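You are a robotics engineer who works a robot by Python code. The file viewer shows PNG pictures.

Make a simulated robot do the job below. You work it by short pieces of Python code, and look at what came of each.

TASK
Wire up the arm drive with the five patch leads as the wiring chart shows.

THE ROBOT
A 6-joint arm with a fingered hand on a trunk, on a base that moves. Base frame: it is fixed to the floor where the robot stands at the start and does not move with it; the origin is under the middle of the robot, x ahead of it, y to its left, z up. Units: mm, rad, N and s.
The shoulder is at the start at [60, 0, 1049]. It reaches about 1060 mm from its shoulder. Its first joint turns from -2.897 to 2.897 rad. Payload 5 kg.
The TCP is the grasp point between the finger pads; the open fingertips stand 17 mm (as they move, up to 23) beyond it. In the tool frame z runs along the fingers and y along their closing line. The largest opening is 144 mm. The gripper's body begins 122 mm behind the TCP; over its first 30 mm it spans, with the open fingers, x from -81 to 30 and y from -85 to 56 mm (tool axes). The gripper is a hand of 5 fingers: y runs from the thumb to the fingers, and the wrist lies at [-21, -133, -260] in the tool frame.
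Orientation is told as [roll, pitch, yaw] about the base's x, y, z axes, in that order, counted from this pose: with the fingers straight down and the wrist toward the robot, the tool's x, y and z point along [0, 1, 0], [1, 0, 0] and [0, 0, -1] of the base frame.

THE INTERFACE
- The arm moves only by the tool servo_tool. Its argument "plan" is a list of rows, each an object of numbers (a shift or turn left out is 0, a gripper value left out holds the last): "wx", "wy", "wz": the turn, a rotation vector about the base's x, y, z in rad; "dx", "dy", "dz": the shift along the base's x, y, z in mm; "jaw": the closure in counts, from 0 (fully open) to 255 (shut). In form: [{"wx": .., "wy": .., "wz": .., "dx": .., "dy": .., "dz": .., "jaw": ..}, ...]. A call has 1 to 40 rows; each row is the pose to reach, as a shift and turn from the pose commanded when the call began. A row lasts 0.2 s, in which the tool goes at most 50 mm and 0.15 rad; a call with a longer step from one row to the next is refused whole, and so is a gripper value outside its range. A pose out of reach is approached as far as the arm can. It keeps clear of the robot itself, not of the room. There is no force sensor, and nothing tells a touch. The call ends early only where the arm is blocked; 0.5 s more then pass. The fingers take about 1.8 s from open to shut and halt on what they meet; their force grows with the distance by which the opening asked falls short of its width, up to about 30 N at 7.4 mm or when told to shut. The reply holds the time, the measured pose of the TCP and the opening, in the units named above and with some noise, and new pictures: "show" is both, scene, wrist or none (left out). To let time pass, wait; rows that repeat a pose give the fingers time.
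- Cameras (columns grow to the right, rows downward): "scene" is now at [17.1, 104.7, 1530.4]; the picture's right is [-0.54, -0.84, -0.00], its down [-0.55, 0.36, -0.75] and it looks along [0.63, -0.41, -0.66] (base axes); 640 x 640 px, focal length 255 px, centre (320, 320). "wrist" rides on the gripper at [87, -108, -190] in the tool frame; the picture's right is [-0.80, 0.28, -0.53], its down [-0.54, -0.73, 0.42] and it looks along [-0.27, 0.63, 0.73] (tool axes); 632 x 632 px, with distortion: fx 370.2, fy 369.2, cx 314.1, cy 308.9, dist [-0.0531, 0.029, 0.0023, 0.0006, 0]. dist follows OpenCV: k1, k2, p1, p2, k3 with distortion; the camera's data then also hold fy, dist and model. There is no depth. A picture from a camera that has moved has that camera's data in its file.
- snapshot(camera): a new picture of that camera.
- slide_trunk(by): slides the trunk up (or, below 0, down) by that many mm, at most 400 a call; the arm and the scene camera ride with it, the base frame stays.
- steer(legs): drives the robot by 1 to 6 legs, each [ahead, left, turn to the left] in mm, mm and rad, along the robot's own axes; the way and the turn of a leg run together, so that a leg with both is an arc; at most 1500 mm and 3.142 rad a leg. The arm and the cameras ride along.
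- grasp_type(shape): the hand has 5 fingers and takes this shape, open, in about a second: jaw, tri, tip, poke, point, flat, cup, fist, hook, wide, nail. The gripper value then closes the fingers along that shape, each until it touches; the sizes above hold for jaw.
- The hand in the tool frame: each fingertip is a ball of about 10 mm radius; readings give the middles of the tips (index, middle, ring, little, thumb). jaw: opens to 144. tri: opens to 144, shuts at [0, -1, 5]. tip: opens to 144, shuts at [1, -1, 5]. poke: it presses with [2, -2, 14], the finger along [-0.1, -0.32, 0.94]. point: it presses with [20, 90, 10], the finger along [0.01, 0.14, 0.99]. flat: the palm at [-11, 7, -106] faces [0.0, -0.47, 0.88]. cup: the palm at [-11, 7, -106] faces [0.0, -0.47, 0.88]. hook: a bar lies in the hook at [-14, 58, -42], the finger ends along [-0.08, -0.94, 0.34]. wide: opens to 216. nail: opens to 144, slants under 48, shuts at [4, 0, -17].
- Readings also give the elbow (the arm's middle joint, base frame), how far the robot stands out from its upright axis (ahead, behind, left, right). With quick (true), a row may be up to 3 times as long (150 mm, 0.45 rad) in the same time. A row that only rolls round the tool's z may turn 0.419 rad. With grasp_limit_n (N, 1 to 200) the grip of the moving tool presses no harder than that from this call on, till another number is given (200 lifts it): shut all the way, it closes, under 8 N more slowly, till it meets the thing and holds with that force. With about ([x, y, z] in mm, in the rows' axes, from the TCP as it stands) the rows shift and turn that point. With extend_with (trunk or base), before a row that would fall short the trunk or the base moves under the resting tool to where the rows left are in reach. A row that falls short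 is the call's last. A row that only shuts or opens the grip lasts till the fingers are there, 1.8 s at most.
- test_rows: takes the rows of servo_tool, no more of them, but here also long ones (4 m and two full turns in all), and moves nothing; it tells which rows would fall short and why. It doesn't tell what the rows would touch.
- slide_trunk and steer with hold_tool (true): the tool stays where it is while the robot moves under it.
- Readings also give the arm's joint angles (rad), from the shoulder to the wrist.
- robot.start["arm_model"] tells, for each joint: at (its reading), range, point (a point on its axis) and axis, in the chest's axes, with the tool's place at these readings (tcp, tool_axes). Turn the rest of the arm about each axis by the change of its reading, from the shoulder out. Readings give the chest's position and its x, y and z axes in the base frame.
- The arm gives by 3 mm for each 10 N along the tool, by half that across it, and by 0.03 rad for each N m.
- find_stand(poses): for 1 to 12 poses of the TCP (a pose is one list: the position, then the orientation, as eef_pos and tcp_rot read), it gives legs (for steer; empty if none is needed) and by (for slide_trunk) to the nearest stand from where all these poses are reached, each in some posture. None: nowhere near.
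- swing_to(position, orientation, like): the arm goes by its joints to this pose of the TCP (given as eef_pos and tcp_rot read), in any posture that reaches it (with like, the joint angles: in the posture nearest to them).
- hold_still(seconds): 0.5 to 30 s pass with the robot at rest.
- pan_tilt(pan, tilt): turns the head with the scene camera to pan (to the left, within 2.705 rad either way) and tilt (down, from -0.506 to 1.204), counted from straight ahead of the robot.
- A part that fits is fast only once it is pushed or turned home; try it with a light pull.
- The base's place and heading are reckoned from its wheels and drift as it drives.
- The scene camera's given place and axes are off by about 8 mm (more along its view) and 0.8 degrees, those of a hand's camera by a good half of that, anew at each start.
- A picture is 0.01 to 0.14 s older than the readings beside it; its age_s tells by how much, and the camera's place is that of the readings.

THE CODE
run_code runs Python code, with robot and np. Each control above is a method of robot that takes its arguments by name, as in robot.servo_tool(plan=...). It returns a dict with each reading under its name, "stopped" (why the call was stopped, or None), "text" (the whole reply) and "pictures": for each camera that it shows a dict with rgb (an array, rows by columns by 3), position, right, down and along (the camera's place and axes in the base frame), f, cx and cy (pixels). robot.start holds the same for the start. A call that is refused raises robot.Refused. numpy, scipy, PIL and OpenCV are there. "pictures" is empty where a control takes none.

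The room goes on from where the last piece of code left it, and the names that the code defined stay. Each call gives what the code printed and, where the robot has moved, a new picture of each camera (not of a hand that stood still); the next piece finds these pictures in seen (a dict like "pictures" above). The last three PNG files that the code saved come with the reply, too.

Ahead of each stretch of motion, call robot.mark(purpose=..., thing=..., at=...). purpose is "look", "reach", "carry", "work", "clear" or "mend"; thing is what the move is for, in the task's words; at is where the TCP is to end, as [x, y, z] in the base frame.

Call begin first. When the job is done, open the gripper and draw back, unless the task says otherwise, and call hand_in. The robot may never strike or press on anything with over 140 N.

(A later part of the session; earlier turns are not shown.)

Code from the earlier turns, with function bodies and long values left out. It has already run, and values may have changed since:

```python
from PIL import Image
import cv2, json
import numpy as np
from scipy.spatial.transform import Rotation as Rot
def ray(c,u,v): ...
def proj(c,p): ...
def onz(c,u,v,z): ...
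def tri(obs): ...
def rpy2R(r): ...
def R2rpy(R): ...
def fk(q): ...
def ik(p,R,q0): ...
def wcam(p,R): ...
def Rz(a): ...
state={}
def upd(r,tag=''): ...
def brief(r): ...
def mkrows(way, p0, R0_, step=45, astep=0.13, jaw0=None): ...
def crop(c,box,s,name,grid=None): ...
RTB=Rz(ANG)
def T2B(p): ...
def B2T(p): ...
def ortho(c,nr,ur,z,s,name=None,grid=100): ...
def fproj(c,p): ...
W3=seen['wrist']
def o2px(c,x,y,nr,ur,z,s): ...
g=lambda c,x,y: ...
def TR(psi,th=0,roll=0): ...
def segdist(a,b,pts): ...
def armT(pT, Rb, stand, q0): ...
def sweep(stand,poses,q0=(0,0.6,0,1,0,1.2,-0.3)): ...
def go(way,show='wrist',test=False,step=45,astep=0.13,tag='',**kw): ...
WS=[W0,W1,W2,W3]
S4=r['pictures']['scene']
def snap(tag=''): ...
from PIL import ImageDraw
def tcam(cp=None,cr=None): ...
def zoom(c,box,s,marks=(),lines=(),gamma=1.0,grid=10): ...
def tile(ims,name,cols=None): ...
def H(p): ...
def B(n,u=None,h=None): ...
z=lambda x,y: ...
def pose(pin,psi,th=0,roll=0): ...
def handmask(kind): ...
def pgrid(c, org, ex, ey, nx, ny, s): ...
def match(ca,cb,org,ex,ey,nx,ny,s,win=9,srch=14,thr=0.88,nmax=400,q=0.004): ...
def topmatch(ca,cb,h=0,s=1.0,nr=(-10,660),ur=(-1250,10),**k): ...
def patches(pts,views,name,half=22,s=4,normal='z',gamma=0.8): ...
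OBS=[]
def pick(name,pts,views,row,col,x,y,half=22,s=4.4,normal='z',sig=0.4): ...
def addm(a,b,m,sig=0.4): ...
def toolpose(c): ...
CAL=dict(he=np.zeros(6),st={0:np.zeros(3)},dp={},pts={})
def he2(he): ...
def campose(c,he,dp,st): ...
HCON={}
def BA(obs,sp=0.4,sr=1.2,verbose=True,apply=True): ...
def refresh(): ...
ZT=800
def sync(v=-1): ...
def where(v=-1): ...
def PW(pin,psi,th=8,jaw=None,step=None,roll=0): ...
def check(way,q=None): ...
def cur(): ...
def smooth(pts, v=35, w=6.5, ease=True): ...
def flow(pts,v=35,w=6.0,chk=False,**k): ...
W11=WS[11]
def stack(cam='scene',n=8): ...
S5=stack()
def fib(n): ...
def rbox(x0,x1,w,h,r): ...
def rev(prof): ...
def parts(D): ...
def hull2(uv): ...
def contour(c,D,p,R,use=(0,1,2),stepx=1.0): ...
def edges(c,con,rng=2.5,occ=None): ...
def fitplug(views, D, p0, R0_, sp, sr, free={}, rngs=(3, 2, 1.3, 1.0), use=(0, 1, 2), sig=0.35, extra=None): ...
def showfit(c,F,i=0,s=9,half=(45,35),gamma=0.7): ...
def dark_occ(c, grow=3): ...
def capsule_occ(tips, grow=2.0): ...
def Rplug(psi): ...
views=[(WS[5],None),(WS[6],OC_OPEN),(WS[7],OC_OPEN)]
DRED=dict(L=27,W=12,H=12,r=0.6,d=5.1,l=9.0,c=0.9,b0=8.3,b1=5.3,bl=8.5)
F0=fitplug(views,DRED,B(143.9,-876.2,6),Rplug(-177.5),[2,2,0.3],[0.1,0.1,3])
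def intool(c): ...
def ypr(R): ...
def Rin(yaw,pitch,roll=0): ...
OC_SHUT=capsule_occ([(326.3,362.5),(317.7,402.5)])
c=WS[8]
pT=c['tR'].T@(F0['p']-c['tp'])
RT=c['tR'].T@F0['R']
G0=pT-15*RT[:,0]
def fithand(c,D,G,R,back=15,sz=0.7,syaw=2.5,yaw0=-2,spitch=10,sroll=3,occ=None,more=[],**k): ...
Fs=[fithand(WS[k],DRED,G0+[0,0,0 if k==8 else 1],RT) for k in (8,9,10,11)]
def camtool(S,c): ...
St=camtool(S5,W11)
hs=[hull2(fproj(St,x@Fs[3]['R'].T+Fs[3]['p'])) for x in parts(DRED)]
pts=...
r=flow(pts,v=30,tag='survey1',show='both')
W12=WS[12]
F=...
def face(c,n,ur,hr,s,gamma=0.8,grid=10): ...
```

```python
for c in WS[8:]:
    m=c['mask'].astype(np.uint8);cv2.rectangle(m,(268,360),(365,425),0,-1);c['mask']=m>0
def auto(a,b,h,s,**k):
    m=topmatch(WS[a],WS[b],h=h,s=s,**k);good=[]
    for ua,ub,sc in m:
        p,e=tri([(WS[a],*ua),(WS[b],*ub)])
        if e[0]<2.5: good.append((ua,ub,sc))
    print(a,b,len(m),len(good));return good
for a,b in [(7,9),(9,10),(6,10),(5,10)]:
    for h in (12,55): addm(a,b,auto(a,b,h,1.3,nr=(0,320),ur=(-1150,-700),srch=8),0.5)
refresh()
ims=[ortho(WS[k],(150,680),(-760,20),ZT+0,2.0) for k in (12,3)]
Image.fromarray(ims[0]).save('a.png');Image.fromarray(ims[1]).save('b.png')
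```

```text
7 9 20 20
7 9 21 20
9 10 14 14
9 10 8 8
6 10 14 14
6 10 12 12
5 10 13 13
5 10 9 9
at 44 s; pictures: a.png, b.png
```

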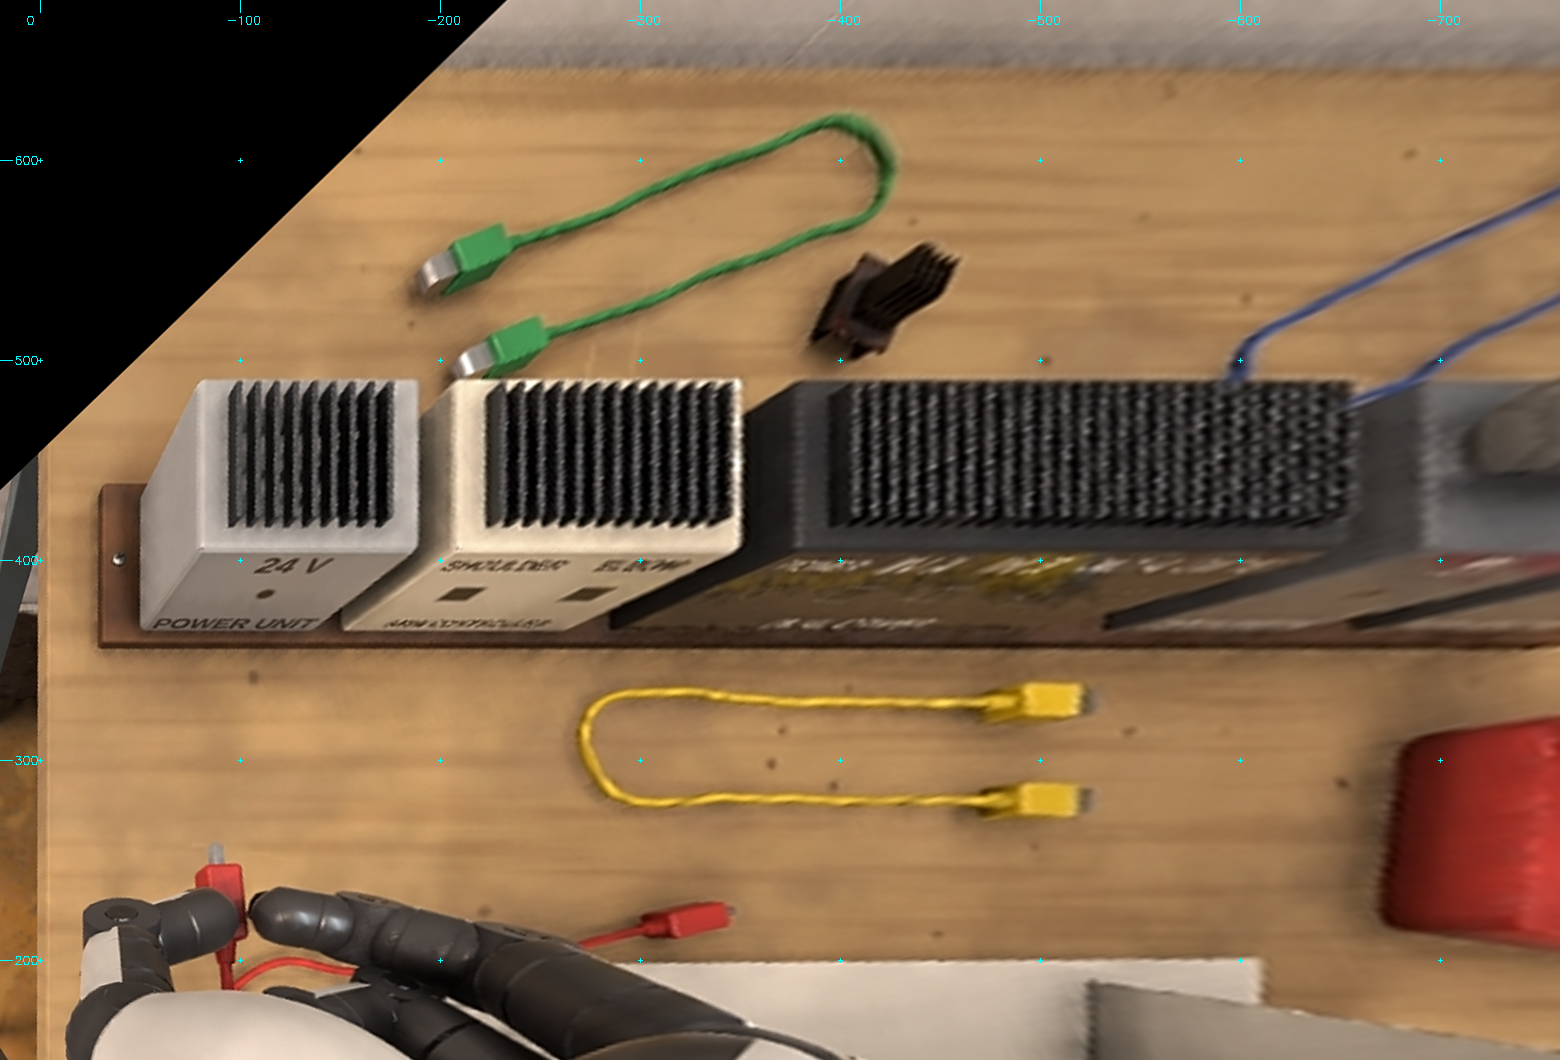

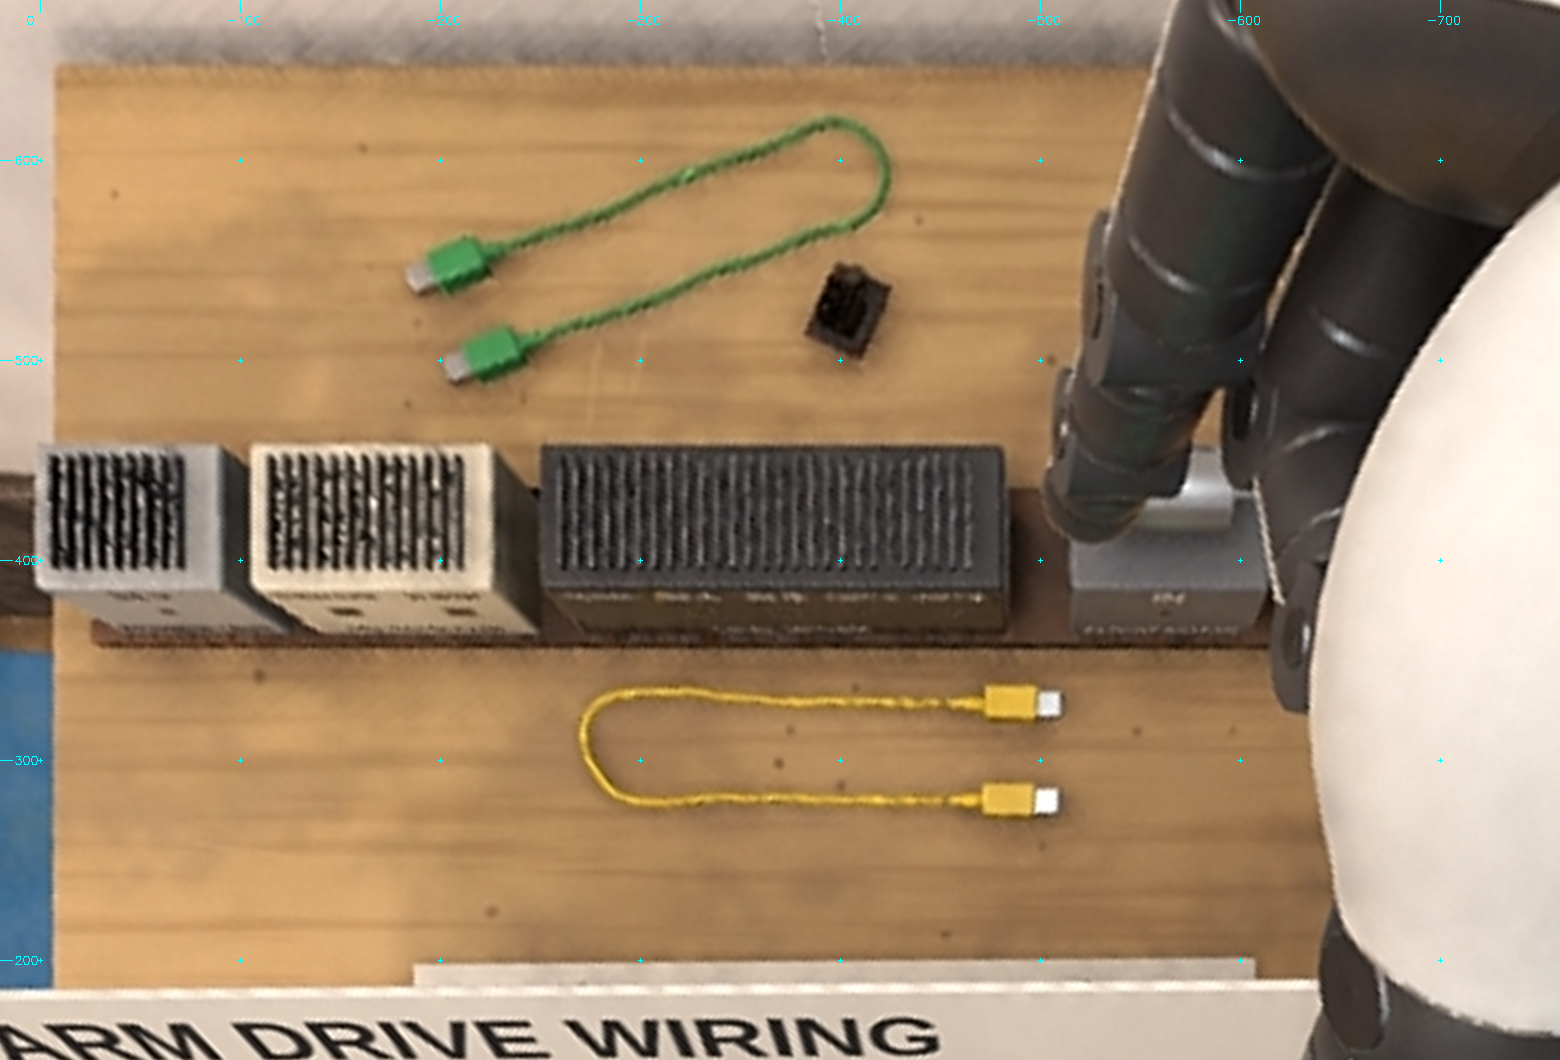

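```python
SPECK=[(341.5,-107),(298.5,-367),(287.5,-397),(315,-372),(335,-404),(314.5,-545),(289,-651),(213,-448),(224,-223),(500,-503),(570,-437),(605,-160),(518,-186),(604,-685),(531,-603),(572,-552),(257,-498),(478,-184),(583,-37),(633,-759),(633,-936),(637,-1166),(470,-992),(288,-831),(160,-829),(315,-595),(340,-721)]
def speck(c,p,rad=6,thr=4.0):
    p=np.array(p,float);s=3;half=rad+7
    uv0=fproj(c,B(p))[0]
    if not(8<uv0[0]<624 and 8<uv0[1]<624): return None
    im,mk,uv=pgrid(c,p+[half,half,0],(0,-1,0),(-1,0,0),int(2*half*s)+1,int(2*half*s)+1,s)
    if mk.mean()<0.95: return None
    a=im.astype(np.float32);g=np.log(a.sum(2)+10)
    # only plain wood round it
    rg=a[...,0]/(a[...,1]+1);gb=a[...,1]/(a[...,2]+1);wood=(rg>1.1)&(rg<1.5)&(gb>1.15)&(gb<1.9)
    dog=cv2.GaussianBlur(g,(0,0),3.2*s)-cv2.GaussianBlur(g,(0,0),1.2*s);Y,X=np.mgrid[:g.shape[0],:g.shape[1]];rr=np.hypot(X-half*s,Y-half*s)/s
    j,i=np.unravel_index(np.where(rr<=rad,dog,-1).argmax(),g.shape)
    if rr[j,i]>rad-0.6 or dog[j,i]<0.016: return None
    near=np.hypot(X-i,Y-j)<5.5*s
    if wood[near].mean()<0.97: return None
    w=np.clip(dog-0.45*dog[j,i],0,None)*(np.hypot(X-i,Y-j)<3.5*s);x,y=(w*X).sum()/w.sum(),(w*Y).sum()/w.sum()
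    cv=np.cov(np.stack([X.ravel(),Y.ravel()]),aweights=w.ravel()+1e-12);ev=np.linalg.eigvalsh(cv)
    if ev[1]/ev[0]>5: return None
    q=p+[half-y/s,half-x/s,0];return fproj(c,B(q))[0],q,dog[j,i]
def addspecks(v,rad=6,show=False):
    global OBS
    OBS=[o for o in OBS if not(o[1]==v and o[0].startswith('sp'))];n=0
    for k,sp in enumerate(SPECK):
        nme='sp%d'%k;HCON[nme]=(0,0.05);p=H(CAL['pts'][nme]) if nme in CAL['pts'] else np.array([*sp,0.])
        o=speck(WS[v],p,rad)
        if o is not None:
            OBS.append((nme,v,*o[0],0.25 if o[2]>0.035 else 0.4));n+=1
            if show: print('  ',v,k,(o[1]-p).round(1)[:2],round(float(o[2]),3))
    return n
for v in (0,1,2,3,5,6,7,10,11,12): print(v,addspecks(v,7,show=v in(5,11,12)))
```

```text
0 4
1 6
2 13
3 12
   5 0 [ 0.8 -6. ] 0.166
   5 1 [ 0.2 -4.5] 0.196
   5 3 [ 0.2 -5.1] 0.13
   5 5 [ 0.2 -4.7] 0.133
   5 8 [ 0.7 -5.5] 0.122
   5 25 [-0.3 -2.5] 0.071
   5 26 [-0.5 -1.2] 0.065
5 7
6 0
7 0
10 0
   11 5 [ 3.  -0.5] 0.133
   11 6 [ 2.1 -0.6] 0.193
   11 7 [ 3.3 -1.6] 0.118
   11 9 [ 2.9 -0.3] 0.165
   11 13 [1.6 0.3] 0.113
   11 14 [ 2.9 -0.7] 0.121
   11 15 [ 3.  -0.7] 0.082
   11 16 [3.4 0.2] 0.07
   11 19 [ 1.6 -1.5] 0.15
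   11 20 [ 1.9 -3.2] 0.277
   11 21 [ 2.4 -4. ] 0.153
   11 22 [ 1.1 -2.9] 0.156
   11 23 [-0.5 -2.2] 0.202
   11 25 [2.3 1.6] 0.073
   11 26 [2.2 2.5] 0.065
11 15
   12 0 [-0.1  0.4] 0.173
   12 1 [-0.4  1.5] 0.21
   12 3 [-0.4  1. ] 0.134
   12 5 [-0.1  0.6] 0.122
   12 6 [-0.6  0. ] 0.211
   12 7 [ 0.2 -0.6] 0.119
   12 9 [-0.2  0.2] 0.154
   12 10 [-0.8  0.7] 0.082
   12 12 [-0.   0.5] 0.097
   12 13 [-0.9  0.2] 0.103
   12 14 [-0.1  0. ] 0.095
   12 15 [-0.7  0.4] 0.06
   12 16 [0.1 0.9] 0.072
   12 20 [-1.  -2.5] 0.051
   12 21 [-4.3 -1. ] 0.025
   12 24 [-1.  -5.4] 0.06
   12 25 [-0.9  2.7] 0.031
   12 26 [-0.2  4. ] 0.033
12 18
at 44 s; pictures: none, as the robot has not moved
```

```python
for n in ('rAc','rAf','rBc','rBf'): HCON[n]=(12,0.7)
OBS.append(('chartR',12,*fproj(W12,B(680-959/2,20-1261/2,0))[0],0.8))
x=BA(OBS)
for v in CAL['dp']: print(v,CAL['dp'][v].round(2))
print([(o[0],o[1],round(float(e),1)) for o,e in CAL['res'] if e>1.7 and not o[0].startswith('a')])
for n in ('scr1','scr2','rAc','rAf','rBc','rBf','card','chartR','y1','y2'): print(n,H(CAL['pts'][n]).round(1))
for v in (7,8): where(v)
```

```text
cost 548.6 obs 539 med 0.31 out 39 it 5 
he [ 2.09 -0.87  0.1  -5.38 -0.47 -0.83] sd [0.53 0.58 0.81 0.73 0.75 1.03] 
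st [-2.8  0.3 -0.8] zt 798.23 +- 0.77
0 [-0.05  0.03 -0.03  0.17  0.23 -0.49]
1 [-0.02  0.15  0.06  0.68 -0.09  0.92]
3 [0.04 0.15 0.06 0.45 0.   0.1 ]
5 [-0.49  0.11 -0.01 -0.6   0.93 -0.14]
6 [ 0.45 -0.37 -0.19 -0.05 -0.02 -0.99]
7 [-0.56  0.62 -0.07 -0.26 -0.3   0.6 ]
2 [ 0.02 -0.34 -0.16 -1.77  0.64  0.27]
9 [ 0.93  0.56 -0.16  0.31  0.04  0.91]
10 [-0.08 -0.78  0.33 -0.92  0.23 -0.29]
11 [-0.36 -0.24  0.12 -1.07  1.99  0.5 ]
12 [ 0.12  0.1   0.05  1.03 -0.5  -0.61]
[('sp11', 2, 5.3), ('sp17', 2, 5.3), ('sp18', 2, 5.3), ('sp11', 3, 5.3), ('sp17', 3, 5.3), ('sp18', 3, 5.3), ('sp21', 12, 1.9)]
scr1 [ 198.8 -946.9    9.5]
scr2 [ 119.3 -947.1    9.6]
rAc [ 143.  -862.2   10.2]
rAf [ 143.6 -875.9    9.9]
rBc [  95.1 -864.4   10.4]
rBf [  95.7 -877.7   10.3]
card [ 255.5 -848.5   -0.2]
chartR [ 200.8 -606.7    1.4]
y1 [ 277.7 -483.3    9.3]
y2 [ 326.1 -484.3    9.5]
pin [ 143.18 -860.61   16.8 ] psi -177.40 th 8.69 roll 1.02
pin [ 142.54 -860.48   17.82] psi -177.23 th 8.52 roll 0.47
at 44 s; pictures: none, as the robot has not moved
```

```python
for k,sp in enumerate(SPECK):
    nme='sp%d'%k
    if nme in CAL['pts'] and np.linalg.norm(H(CAL['pts'][nme])[:2]-sp)>10: CAL['pts'][nme]=B(*sp,-2)
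def blob(c,p,hw=(7,7),s=8,bright=False):
    # centre of a dark socket on the face plane near p
    p=np.array(p,float);im,mk,uv=pgrid(c,p+[0,hw[0],hw[1]],(0,-1,0),(0,0,-1),int(2*hw[0]*s)+1,int(2*hw[1]*s)+1,s)
    g=cv2.GaussianBlur(im.astype(np.float32).mean(2),(0,0),2);bg=np.median(np.r_[g[0],g[-1],g[:,0],g[:,-1]]);d=bg-g;mx=np.percentile(d,97)
    w=np.clip((d/mx-0.3)/0.4,0,1);nl,lab=cv2.connectedComponents((w>0).astype(np.uint8));k=lab[np.unravel_index(cv2.GaussianBlur(d,(0,0),8).argmax(),d.shape)];w=w*(lab==k)
    Y,X=np.mgrid[:g.shape[0],:g.shape[1]];x,y=(w*X).sum()/w.sum(),(w*Y).sum()/w.sum()
    q=p+[0,hw[0]-x/s,hw[1]-y/s];return fproj(c,B(q))[0],q,(w.sum(1).max()/s,w.sum(0).max()/s)
o12=lambda x,y,c:(c,*fproj(c,B(680-y/2,20-x/2,0))[0])
for nme,a,b in [('24V',(265,594),(168,612)),('SH',(460,595),(346,612)),('EL',(589,595),(462,612))]:
    p,e=tri([o12(*a,W12),o12(*b,W3)]);print(nme,H(p),e)
    for v in (2,3,12):
        uv,q,sz=blob(WS[v],H(p),hw=(8,8) if nme=='24V' else (12,9));OBS.append((nme,v,*uv,0.2 if v==12 else 0.35));print('   ',v,q.round(2),np.round(sz,1))
x=BA(OBS)
for n in ('24V','SH','EL'): print(n,H(CAL['pts'][n]).round(2))
nf=np.mean([H(CAL['pts'][n])[0] for n in ('24V','SH','EL')])
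S4s=stack()
tile([face(W3,nf,(-760,-20),(0,80),2.1,gamma=0.6),face(W12,nf,(-760,-20),(0,80),2.1,gamma=0.6),face(S4,nf,(-760,-20),(-10,80),2.1,gamma=0.6)],'a.png',1)
```

```text
24V [359.908 -89.077  39.24 ] [0.0, 0.0]
    2 [359.91 -86.66  37.55] [7.6 8.6]
    3 [359.91 -86.73  37.39] [7.  8.4]
    12 [359.91 -89.25  38.38] [6.6 6.5]
SH [ 359.648 -173.167   39.354] [0.2, 0.2]
    2 [ 359.65 -171.39   38.25] [13.6  9.7]
    3 [ 359.65 -171.56   38.11] [13.5 10.2]
    12 [ 359.65 -173.43   38.77] [13.5  9.6]
EL [ 359.362 -228.14    39.962] [0.2, 0.2]
    2 [ 359.36 -225.81   38.88] [14.3  9.9]
    3 [ 359.36 -225.8    38.63] [13.3  9.9]
    12 [ 359.36 -227.31   39.19] [14.   9.7]
cost 402.5 obs 548 med 0.29 out 33 it 14 
he [ 2.11 -0.84  0.11 -5.37 -0.51 -0.77] sd [0.52 0.57 0.81 0.73 0.74 1.03] 
st [-2.8  0.3 -0.8] zt 798.20 +- 0.77
24V [358.99 -88.32  39.97]
SH [ 358.99 -172.38   39.9 ]
EL [ 358.88 -226.36   40.02]
noise 0.6891094996822706
at 44 s; pictures: a.png
```

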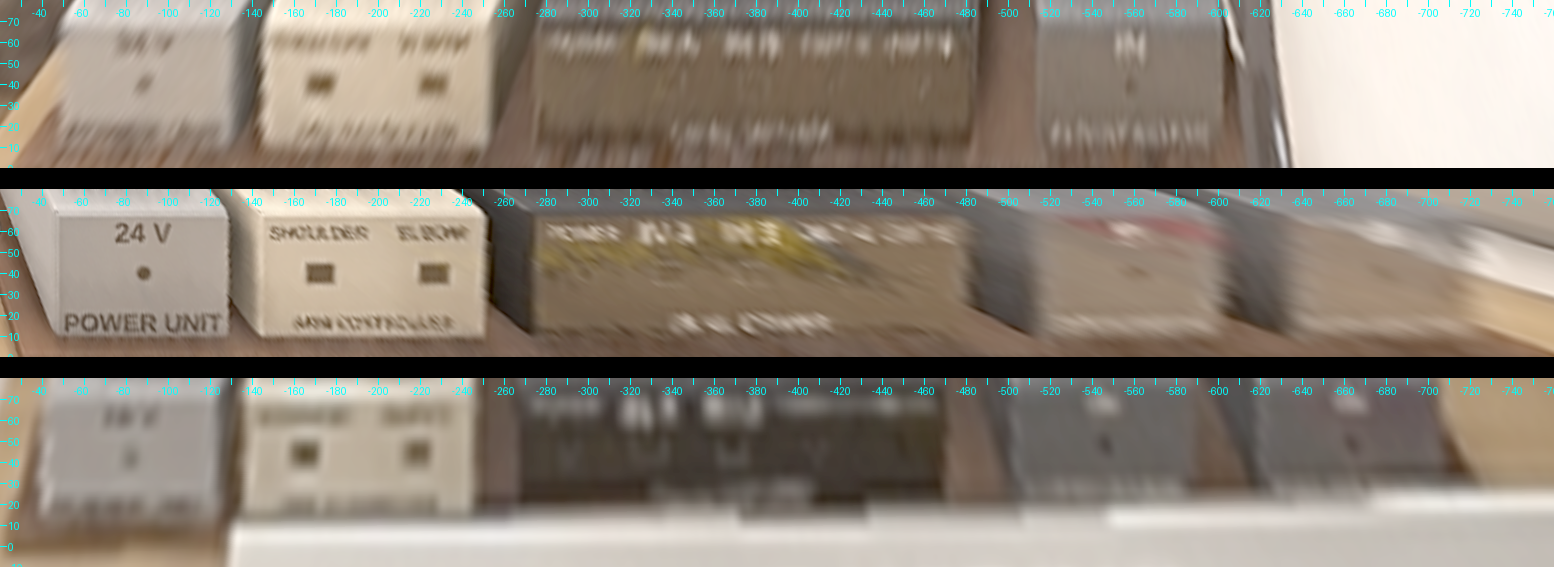

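```python
sync()
robot.mark(purpose='carry',thing='red plug to POWER UNIT 24 V',at=[float(v) for v in pose((330,-89,54),-90,25)[0]])
r=flow([(270,-72,68,-90,27),(312,-89,56,-90,27)],v=25,tag='red pre');print(r['fingertips']);where()
W13=WS[-1]
print(addspecks(13,5))
F=fithand(W13,DRED,G0+[0,0,1],Rin(0,35),spitch=20,rngs=(5,4,3,2,1.3,1.0))
showfit(intool(W13),F,0,s=9,half=(80,50)).save('a.png')
```

```text
t 45.8 T [315.6 -89.7  39.2] err [-0.5  0.4  0.2] [ 2. -0. -0.] w 5.3 q [-0.963, 0.862, 0.0, 1.677, -1.162, 1.33, 2.868]
W 13
[[5.3, 12.8, -16.7], [-12.5, -2.9, -82.3], [-36.2, -6.5, -91.4], [-51.8, -7.4, -100.1], [2.7, -15.5, -18.1]]
pin [312.82 -89.86  56.96] psi -89.93 th 27.15 roll -0.12
8
G [ 2.58 -2.77 -4.24] tip [19.33 -2.57 12.94] ypr [ 0.5 45.7  1.2] sd [0.17 0.34 0.62 2.4  1.27 0.84] cost 24/64
at 46 s; pictures: scene, wrist, a.png
```

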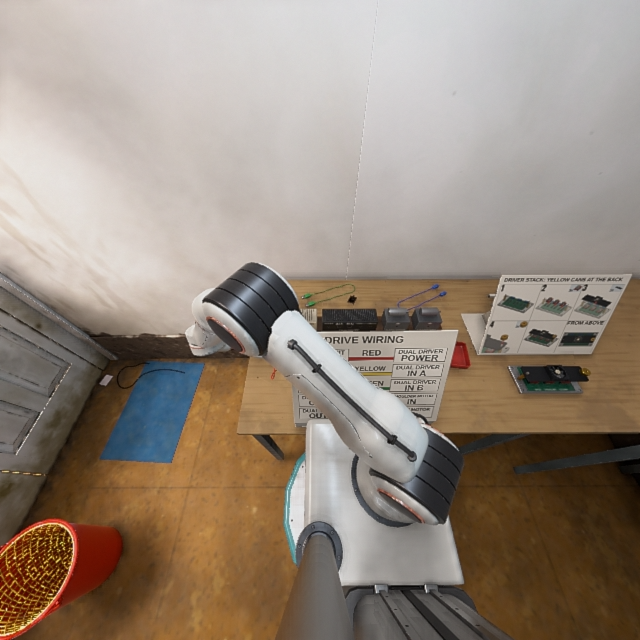

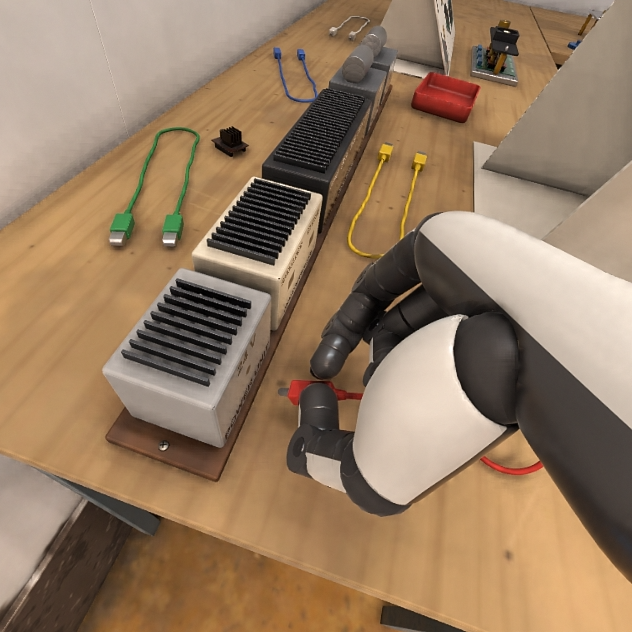

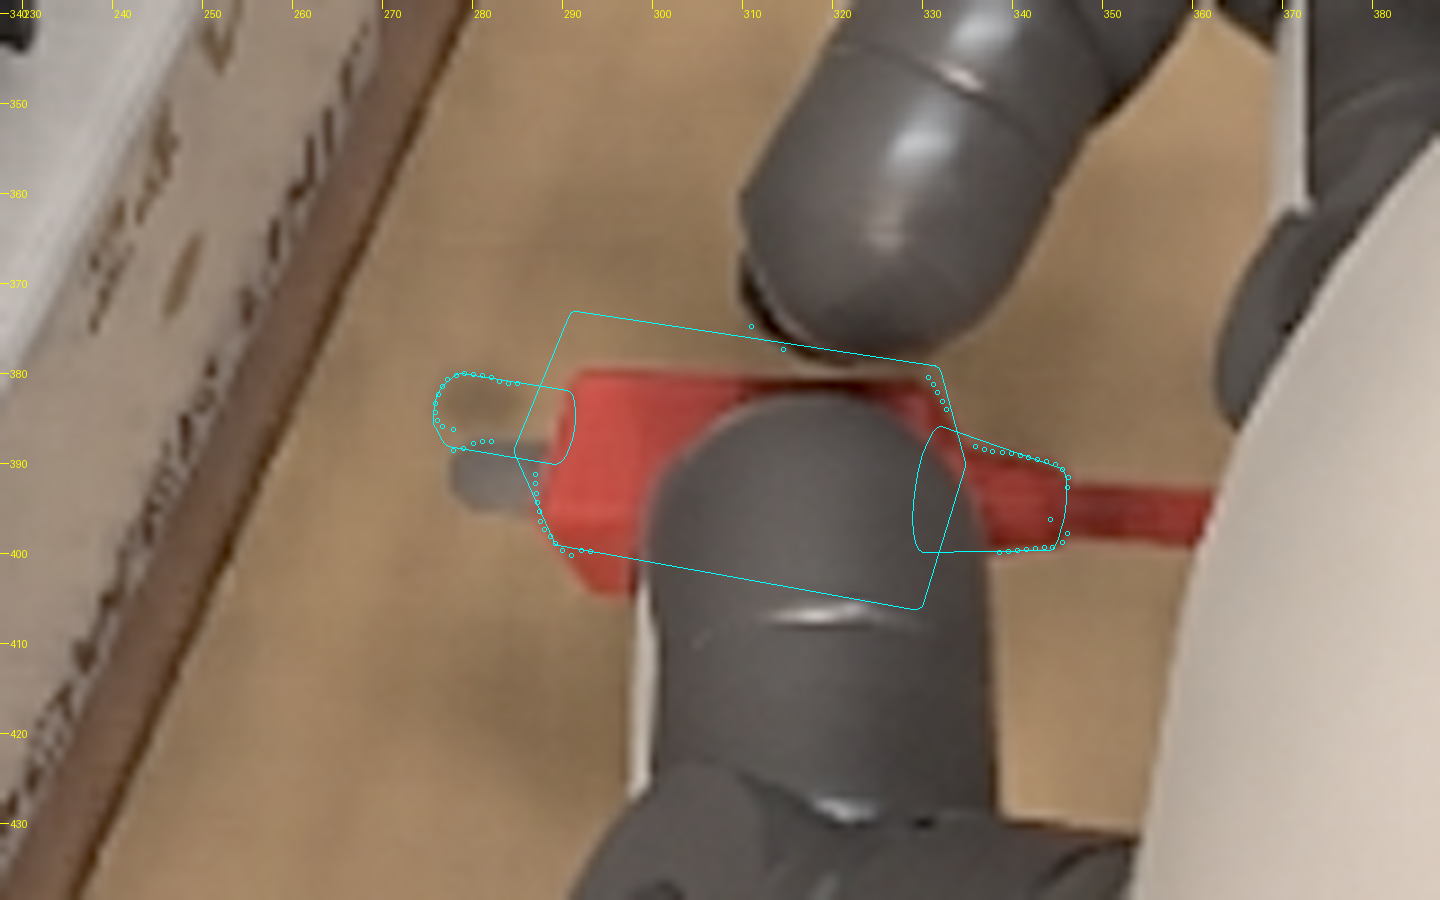

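```python
sync()
robot.mark(purpose='mend',thing='red plug pivoted in the pinch: set down to grip anew',at=[float(v) for v in pose((296,-89,17),-90,8)[0]])
r=go([PW((310,-89,42),-90,12,step=12),PW((308,-89,32),-90,8,step=8),PW((296,-89,17),-90,8,step=6)],tag='red setdown');print(r['fingertips']);where()
zoom(WS[-1],(250,330,390,440),9,gamma=0.7).save('a.png')
```

```text
t 48.0 T [295.8 -89.    3.1] err [1.5 0.7 3.5] [ 2. -1.  5.] w 5.8 q [-0.883, 0.942, 0.0, 1.527, -0.93, 1.4, 2.431]
W 14
[[3.6, 12.1, -15.1], [-12.0, -2.1, -83.6], [-35.0, -6.3, -91.5], [-51.8, -7.4, -100.1], [4.5, -14.6, -17.8]]
pin [298.81 -87.36  20.48] psi -89.67 th 8.12 roll -0.14
at 48 s; pictures: scene, wrist, a.png
```

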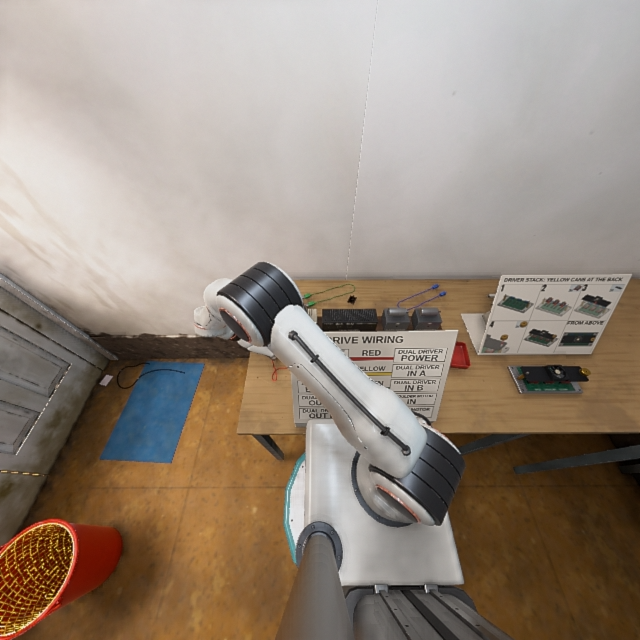

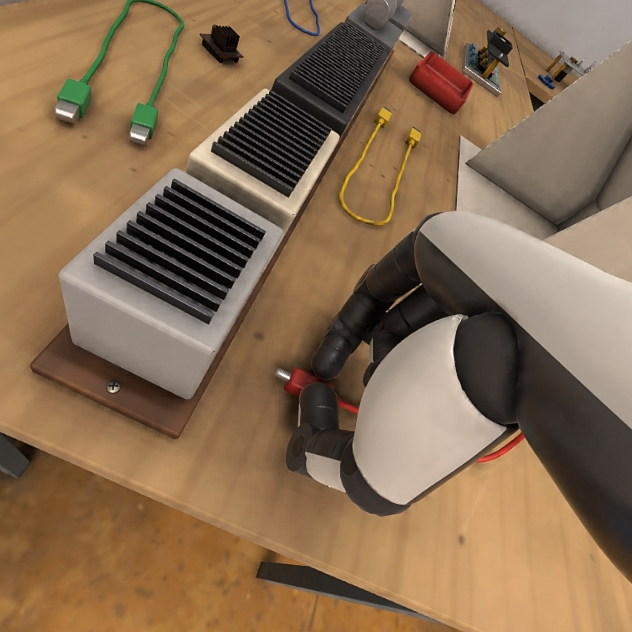

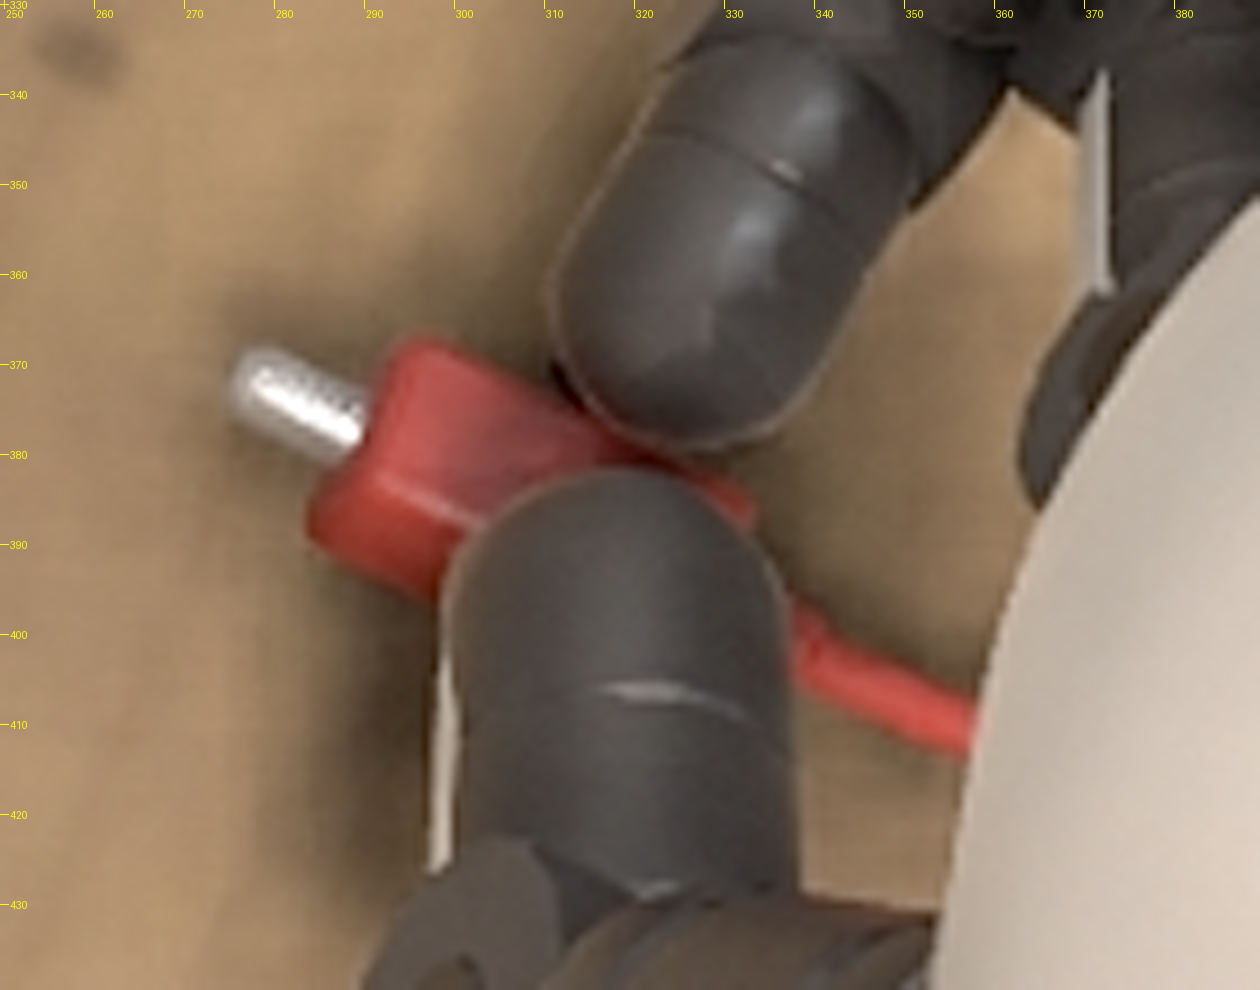

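```python
state['jaw']=None
r=go([PW((297,-89,18),-90,8,jaw=215),PW((297,-89,58),-90,8,jaw=215,step=20)],tag='red released');where()
r=upd(robot.grasp_type(shape='tip'));print(r['fingertips'],r['width']);state['jaw']=0
c=snap('tip open');refresh();c['mask']=handmask('open')
```

```text
t 49.1 T [293.  -88.4  39.9] err [-2.1  2.  -0.7] [3. 1. 5.] w 19.8 q [-0.885, 0.864, 0.0, 1.56, -0.937, 1.452, 2.386]
W 15
pin [296.61 -88.08  56.52] psi -89.66 th 7.92 roll -0.01
[[-0.5, 79.9, 3.6], [-12.7, -5.0, -67.4], [-35.1, -10.0, -78.0], [-52.1, -11.1, -88.3], [-1.0, -81.5, 2.7]] 131.5
W 16
at 50 s; pictures: scene, wrist
```

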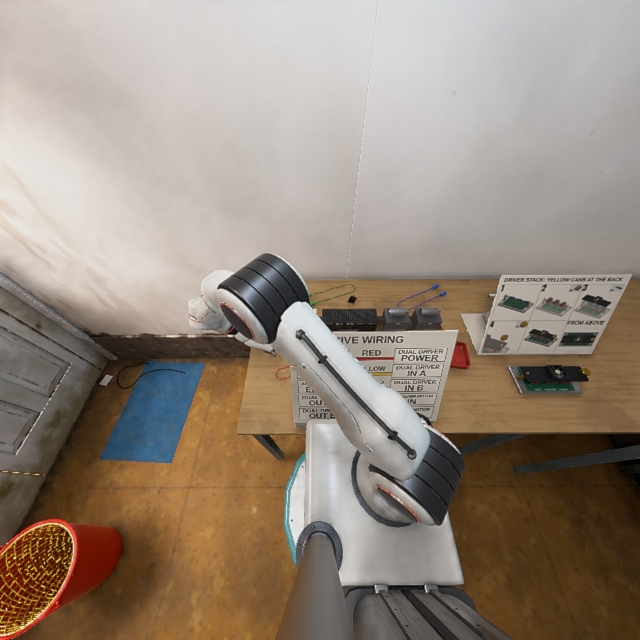

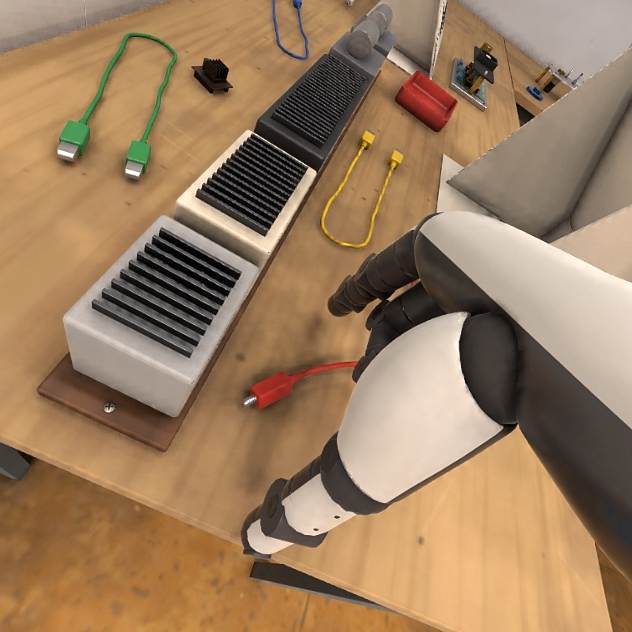

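```python
ZS=-1.8   # table surface in h
SPECK+= [ ]
refresh()
for v in (13,14,15,16): print(v,addspecks(v,5))
uv,q,sz=blob(WS[13],H(CAL['pts']['24V']),hw=(8,8));print(q,sz);OBS.append(('24V',13,*uv,0.3))
def facem(a,b,ur=(-500,-20),hr=(5,75),s=2.5,n=None,**k):
    m=match(WS[a],WS[b],(nf if n is None else n,ur[1],hr[1]),(0,-1,0),(0,0,-1),int((ur[1]-ur[0])*s),int((hr[1]-hr[0])*s),s,**k);print('face',a,b,len(m));return m
addm(12,13,facem(12,13,ur=(-270,-20),hr=(-5,85),srch=6,win=10,thr=0.8),0.5)
for a,b in [(12,13),(13,14),(14,16),(13,16)]:
    addm(a,b,auto(a,b,0,1.2,nr=(180,660),ur=(-700,10),srch=7),0.5)
    addm(a,b,auto(a,b,75,2.0,nr=(335,460),ur=(-500,-20),srch=5,win=10),0.4)
x=BA(OBS)
for v in (12,13,14,15,16): print(v,CAL['dp'].get(v))
for n in ('24V','SH','EL'): print(n,H(CAL['pts'][n]).round(2))
def fitlying(vs,D,front,psi,occs=None,sroll=3,spitch=2,free={},rngs=(4,3,2,1.3,1.0),zs=0.4):
    views=[(WS[v],None if occs is None else occs[i]) for i,v in enumerate(vs)]
    F=fitplug(views,D,B(front[0],front[1],CAL['zt']-ZT+D['H']/2),Rplug(psi),[5,5,zs],[sroll,spitch,15],free=free,rngs=rngs)
    X=RTB.T@F['R'];F['psi']=np.degrees(np.arctan2(X[1,0],X[0,0]))-90;F['front']=H(F['p'])
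    print('front',F['front'].round(2),'psi %.1f pitch up %.1f roll %.1f'%(F['psi'],np.degrees(np.arcsin(X[2,0])),np.degrees(np.arcsin(X[2,1]))),'cost %.0f/%d'%(F['cost'],F['n']),{k:round(float(F['D'][k]),2) for k in free});return F
a=H(onz(WS[16],255,398,804));b=H(onz(WS[16],288,383,804));d=a-b;print(a,b)
F=fitlying([16],DRED,a,np.degrees(np.arctan2(d[1],d[0]))-90,sroll=10,spitch=5)
showfit(WS[16],F,0,s=12).save('a.png')
```

```text
13 8
14 16
15 16
16 17
[358.99  -86.992  45.808] (np.float32(6.3586183), np.float32(5.24771))
face 12 13 0
12 13 21 21
12 13 0 0
13 14 44 44
13 14 2 2
14 16 73 73
14 16 69 69
13 16 43 43
13 16 1 1
cost 507.9 obs 1113 med 0.22 out 34 it 11 
he [ 2.14 -0.58  0.05 -4.94 -0.09  0.84] sd [0.47 0.51 0.7  0.53 0.55 0.83] 
st [-2.1  0.5 -0.6] zt 798.29 +- 0.65
12 [ 0.693 -0.296  0.294  0.323 -0.468 -0.024]
13 [-0.252  1.129 -0.416  1.235  0.361 -0.33 ]
14 [-0.099 -0.336 -0.134 -0.419  0.224 -0.352]
15 [-0.07  -0.142  0.196  0.48  -0.563 -0.49 ]
16 [-0.145 -0.107  0.192  0.405 -0.932 -0.677]
24V [359.8  -88.9   39.85]
SH [ 359.64 -172.94   39.93]
EL [ 359.46 -226.88   40.09]
[321.418 -82.549   4.   ] [ 303.924 -103.857    4.   ]
front [321.41 -83.2    4.39] psi -36.8 pitch up 3.4 roll 29.0 cost 29/127 {}
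at 50 s; pictures: a.png
```

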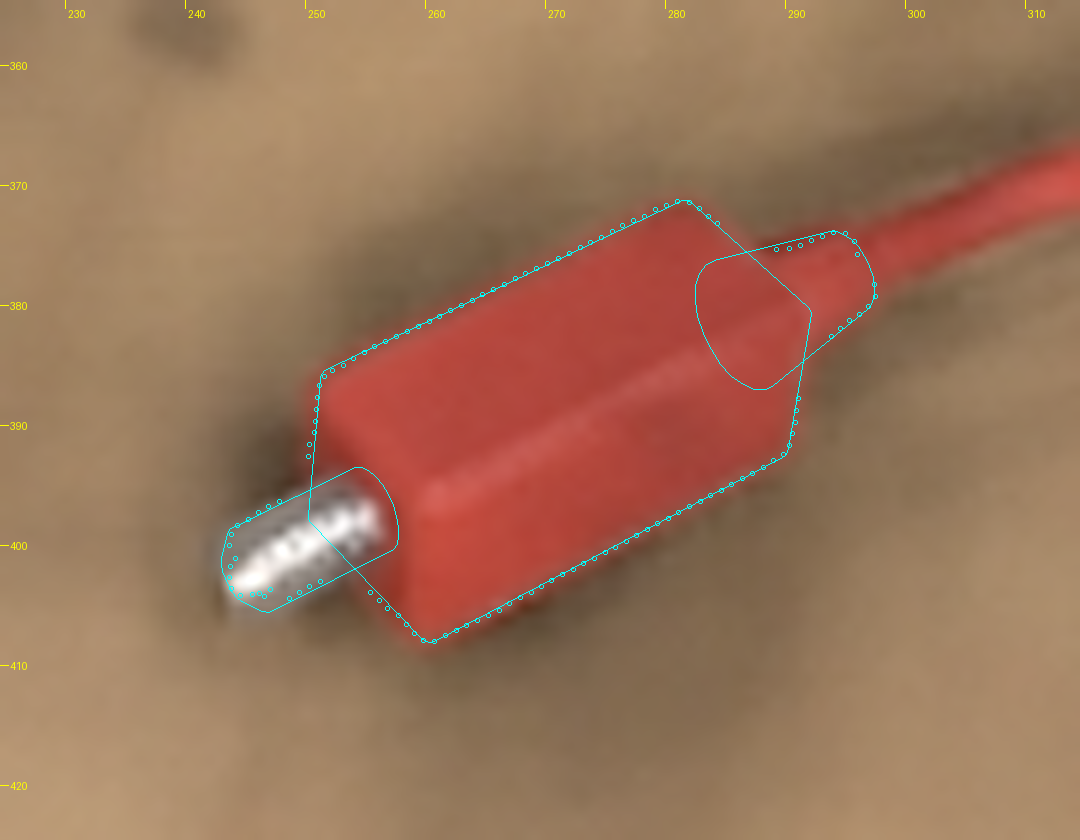

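```python
PIN=np.array([1,-1.0,5.]);sync();where()
robot.mark(purpose='mend',thing='red plug: grip anew between the pads',at=[float(v) for v in pose((310,-95,10),-48,8)[0]])
way=[PW((298,-90,42),-75,8,jaw=150),PW((309.5,-95,30),-48,8,jaw=208)];check(way)
r=go(way,tag='red pre2');print(r['fingertips']);where()
zoom(WS[-1],(230,280,410,460),7,gamma=0.7).save('a.png')
```

```text
pin [296.79 -88.26  34.23] psi -89.73 th 7.97 roll 0.02
[298. -90.  42.] [-0.9   0.78  0.    1.71 -1.02  1.28  2.35] err 0 chart: fore 160 upper 278 wrist 174 hand 77 maxn 350
[310. -95.  30.] [-0.88  0.69  0.    1.93 -1.27  0.93  2.36] err 0 chart: fore 121 upper 292 wrist 136 hand 81 maxn 356
t 52.2 T [309.1 -95.9  35.3] err [0.3 0.9 0.5] [ 3.  3. -5.] w 34.1 q [-0.874, 0.691, 0.0, 1.922, -1.26, 0.932, 2.347]
W 17
[[1.5, 21.8, 6.4], [-12.2, -4.9, -67.7], [-34.5, -10.0, -79.2], [-52.1, -11.1, -88.3], [0.3, -31.1, 3.8]]
pin [309.7  -93.74  30.79] psi -48.33 th 8.03 roll -0.18
at 52 s; pictures: scene, wrist, a.png
```

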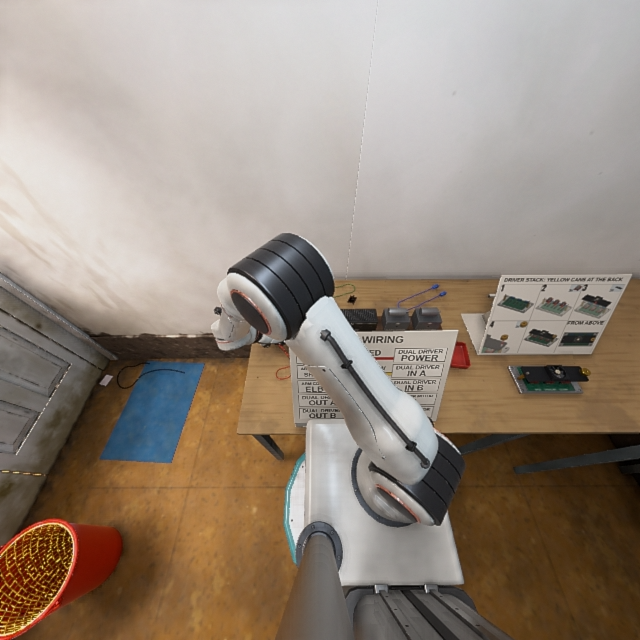

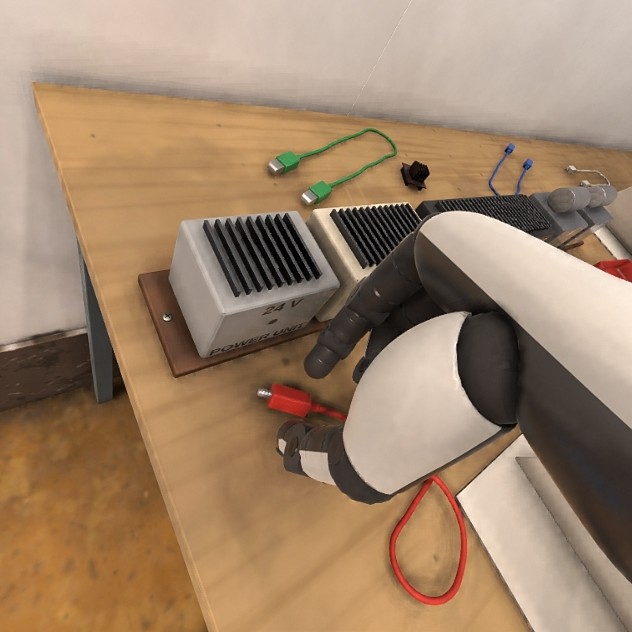

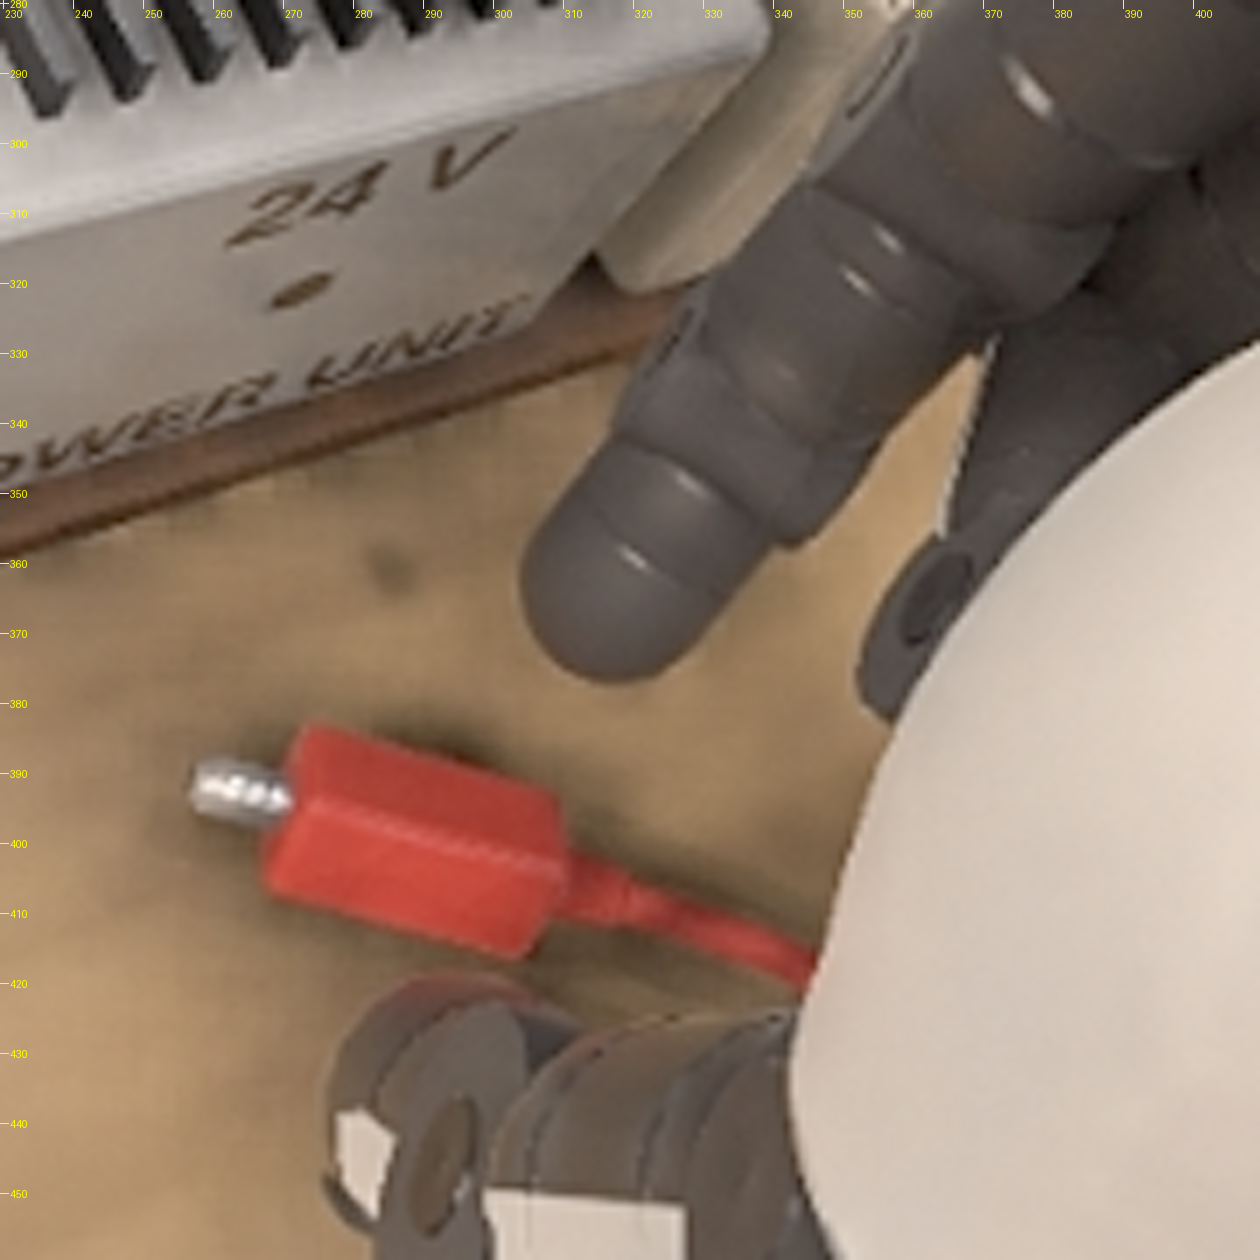

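```python
def tipmask():
    m=np.zeros((632,632),np.uint8)
    poly=[(632,278),(560,245),(470,203),(425,207),(365,252),(325,305),(298,350),(285,390),(270,425),(272,470),(300,492),(350,507),(385,512),(415,497),(515,442),(560,510),(632,590)]
    cv2.fillPoly(m,[np.array(poly,np.int32)],255);cv2.rectangle(m,(250,365),(365,425),255,-1);return m==0
TIPM=tipmask()
def refresh():
    for v,c in enumerate(WS):
        if 'given' not in c: c['given']={k:np.array(c[k]) for k in('position','right','down','along')};c['mask']=TIPM;c['stand']=CUR[0]
        d,p,R=campose(c,CAL['he'],CAL['dp'].get(v,np.zeros(6)),CAL['st'][0] if c['stand']==0 else np.zeros(3));c.update(d);c['tp']=p;c['tR']=R
CUR=[1];WS[17]['mask']=TIPM
print(addspecks(17,5))
uv,q,sz=blob(WS[17],H(CAL['pts']['24V']),hw=(8,8));print(q,sz);OBS.append(('24V',17,*uv,0.2))
addm(12,17,facem(12,17,ur=(-140,-30),hr=(-5,85),srch=6,win=8,thr=0.8,n=359.8,s=3),0.4)
addm(16,17,auto(16,17,0,1.2,nr=(100,660),ur=(-700,10),srch=7),0.5)
addm(16,17,auto(16,17,74,2.0,nr=(335,460),ur=(-500,-20),srch=5,win=10),0.4)
x=BA(OBS);print(CAL['dp'][17]);where()
for n in ('24V','SH','EL'): print(n,H(CAL['pts'][n]).round(2))
F=fitplug([(WS[16],None),(WS[17],None)],DRED,F['p']+[0,0,2],F['R'],[3,3,3],[10,5,10],free=dict(L=1,W=0.5,H=0.5,l=0.5,d=0.3,r=0.5))
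X=RTB.T@F['R'];print(H(F['p']),np.degrees([np.arctan2(X[1,0],X[0,0]),np.arcsin(X[2,0]),np.arcsin(X[2,1])]),F['D'],F['sd'])
tile([showfit(WS[k],F,i,s=8) for i,k in enumerate((16,17))],'a.png')
```

```text
11
[359.804 -90.045  38.167] (np.float32(6.5101533), np.float32(6.459006))
face 12 17 47
16 17 35 35
16 17 18 18
cost 528.8 obs 1325 med 0.21 out 34 it 6 
he [ 2.16 -0.25  0.11 -4.88 -0.25  1.01] sd [0.41 0.44 0.69 0.5  0.53 0.77] 
st [-2.5  0.5 -0.8] zt 798.28 +- 0.65
[ 0.371  0.024 -0.091 -0.35   0.35   0.922]
pin [310.05 -93.64  30.7 ] psi -48.28 th 8.00 roll -0.17
24V [359.73 -89.2   39.7 ]
SH [ 359.54 -173.22   39.85]
EL [ 359.33 -227.14   40.03]
[321.762 -82.192   6.551] [53.714  2.875 27.292] {'L': np.float64(27.005520806025498), 'W': np.float64(12.155085476135403), 'H': np.float64(11.946821520069621), 'r': np.float64(0.6689663238119006), 'd': np.float64(4.502589211057937), 'l': np.float64(8.49163714090891), 'c': 0.9, 'b0': 8.3, 'b1': 5.3, 'bl': 8.5} [0.167 0.227 0.218 2.085 0.657 0.667 0.273 0.328 0.313 0.206 0.198 0.306]
at 52 s; pictures: a.png
```

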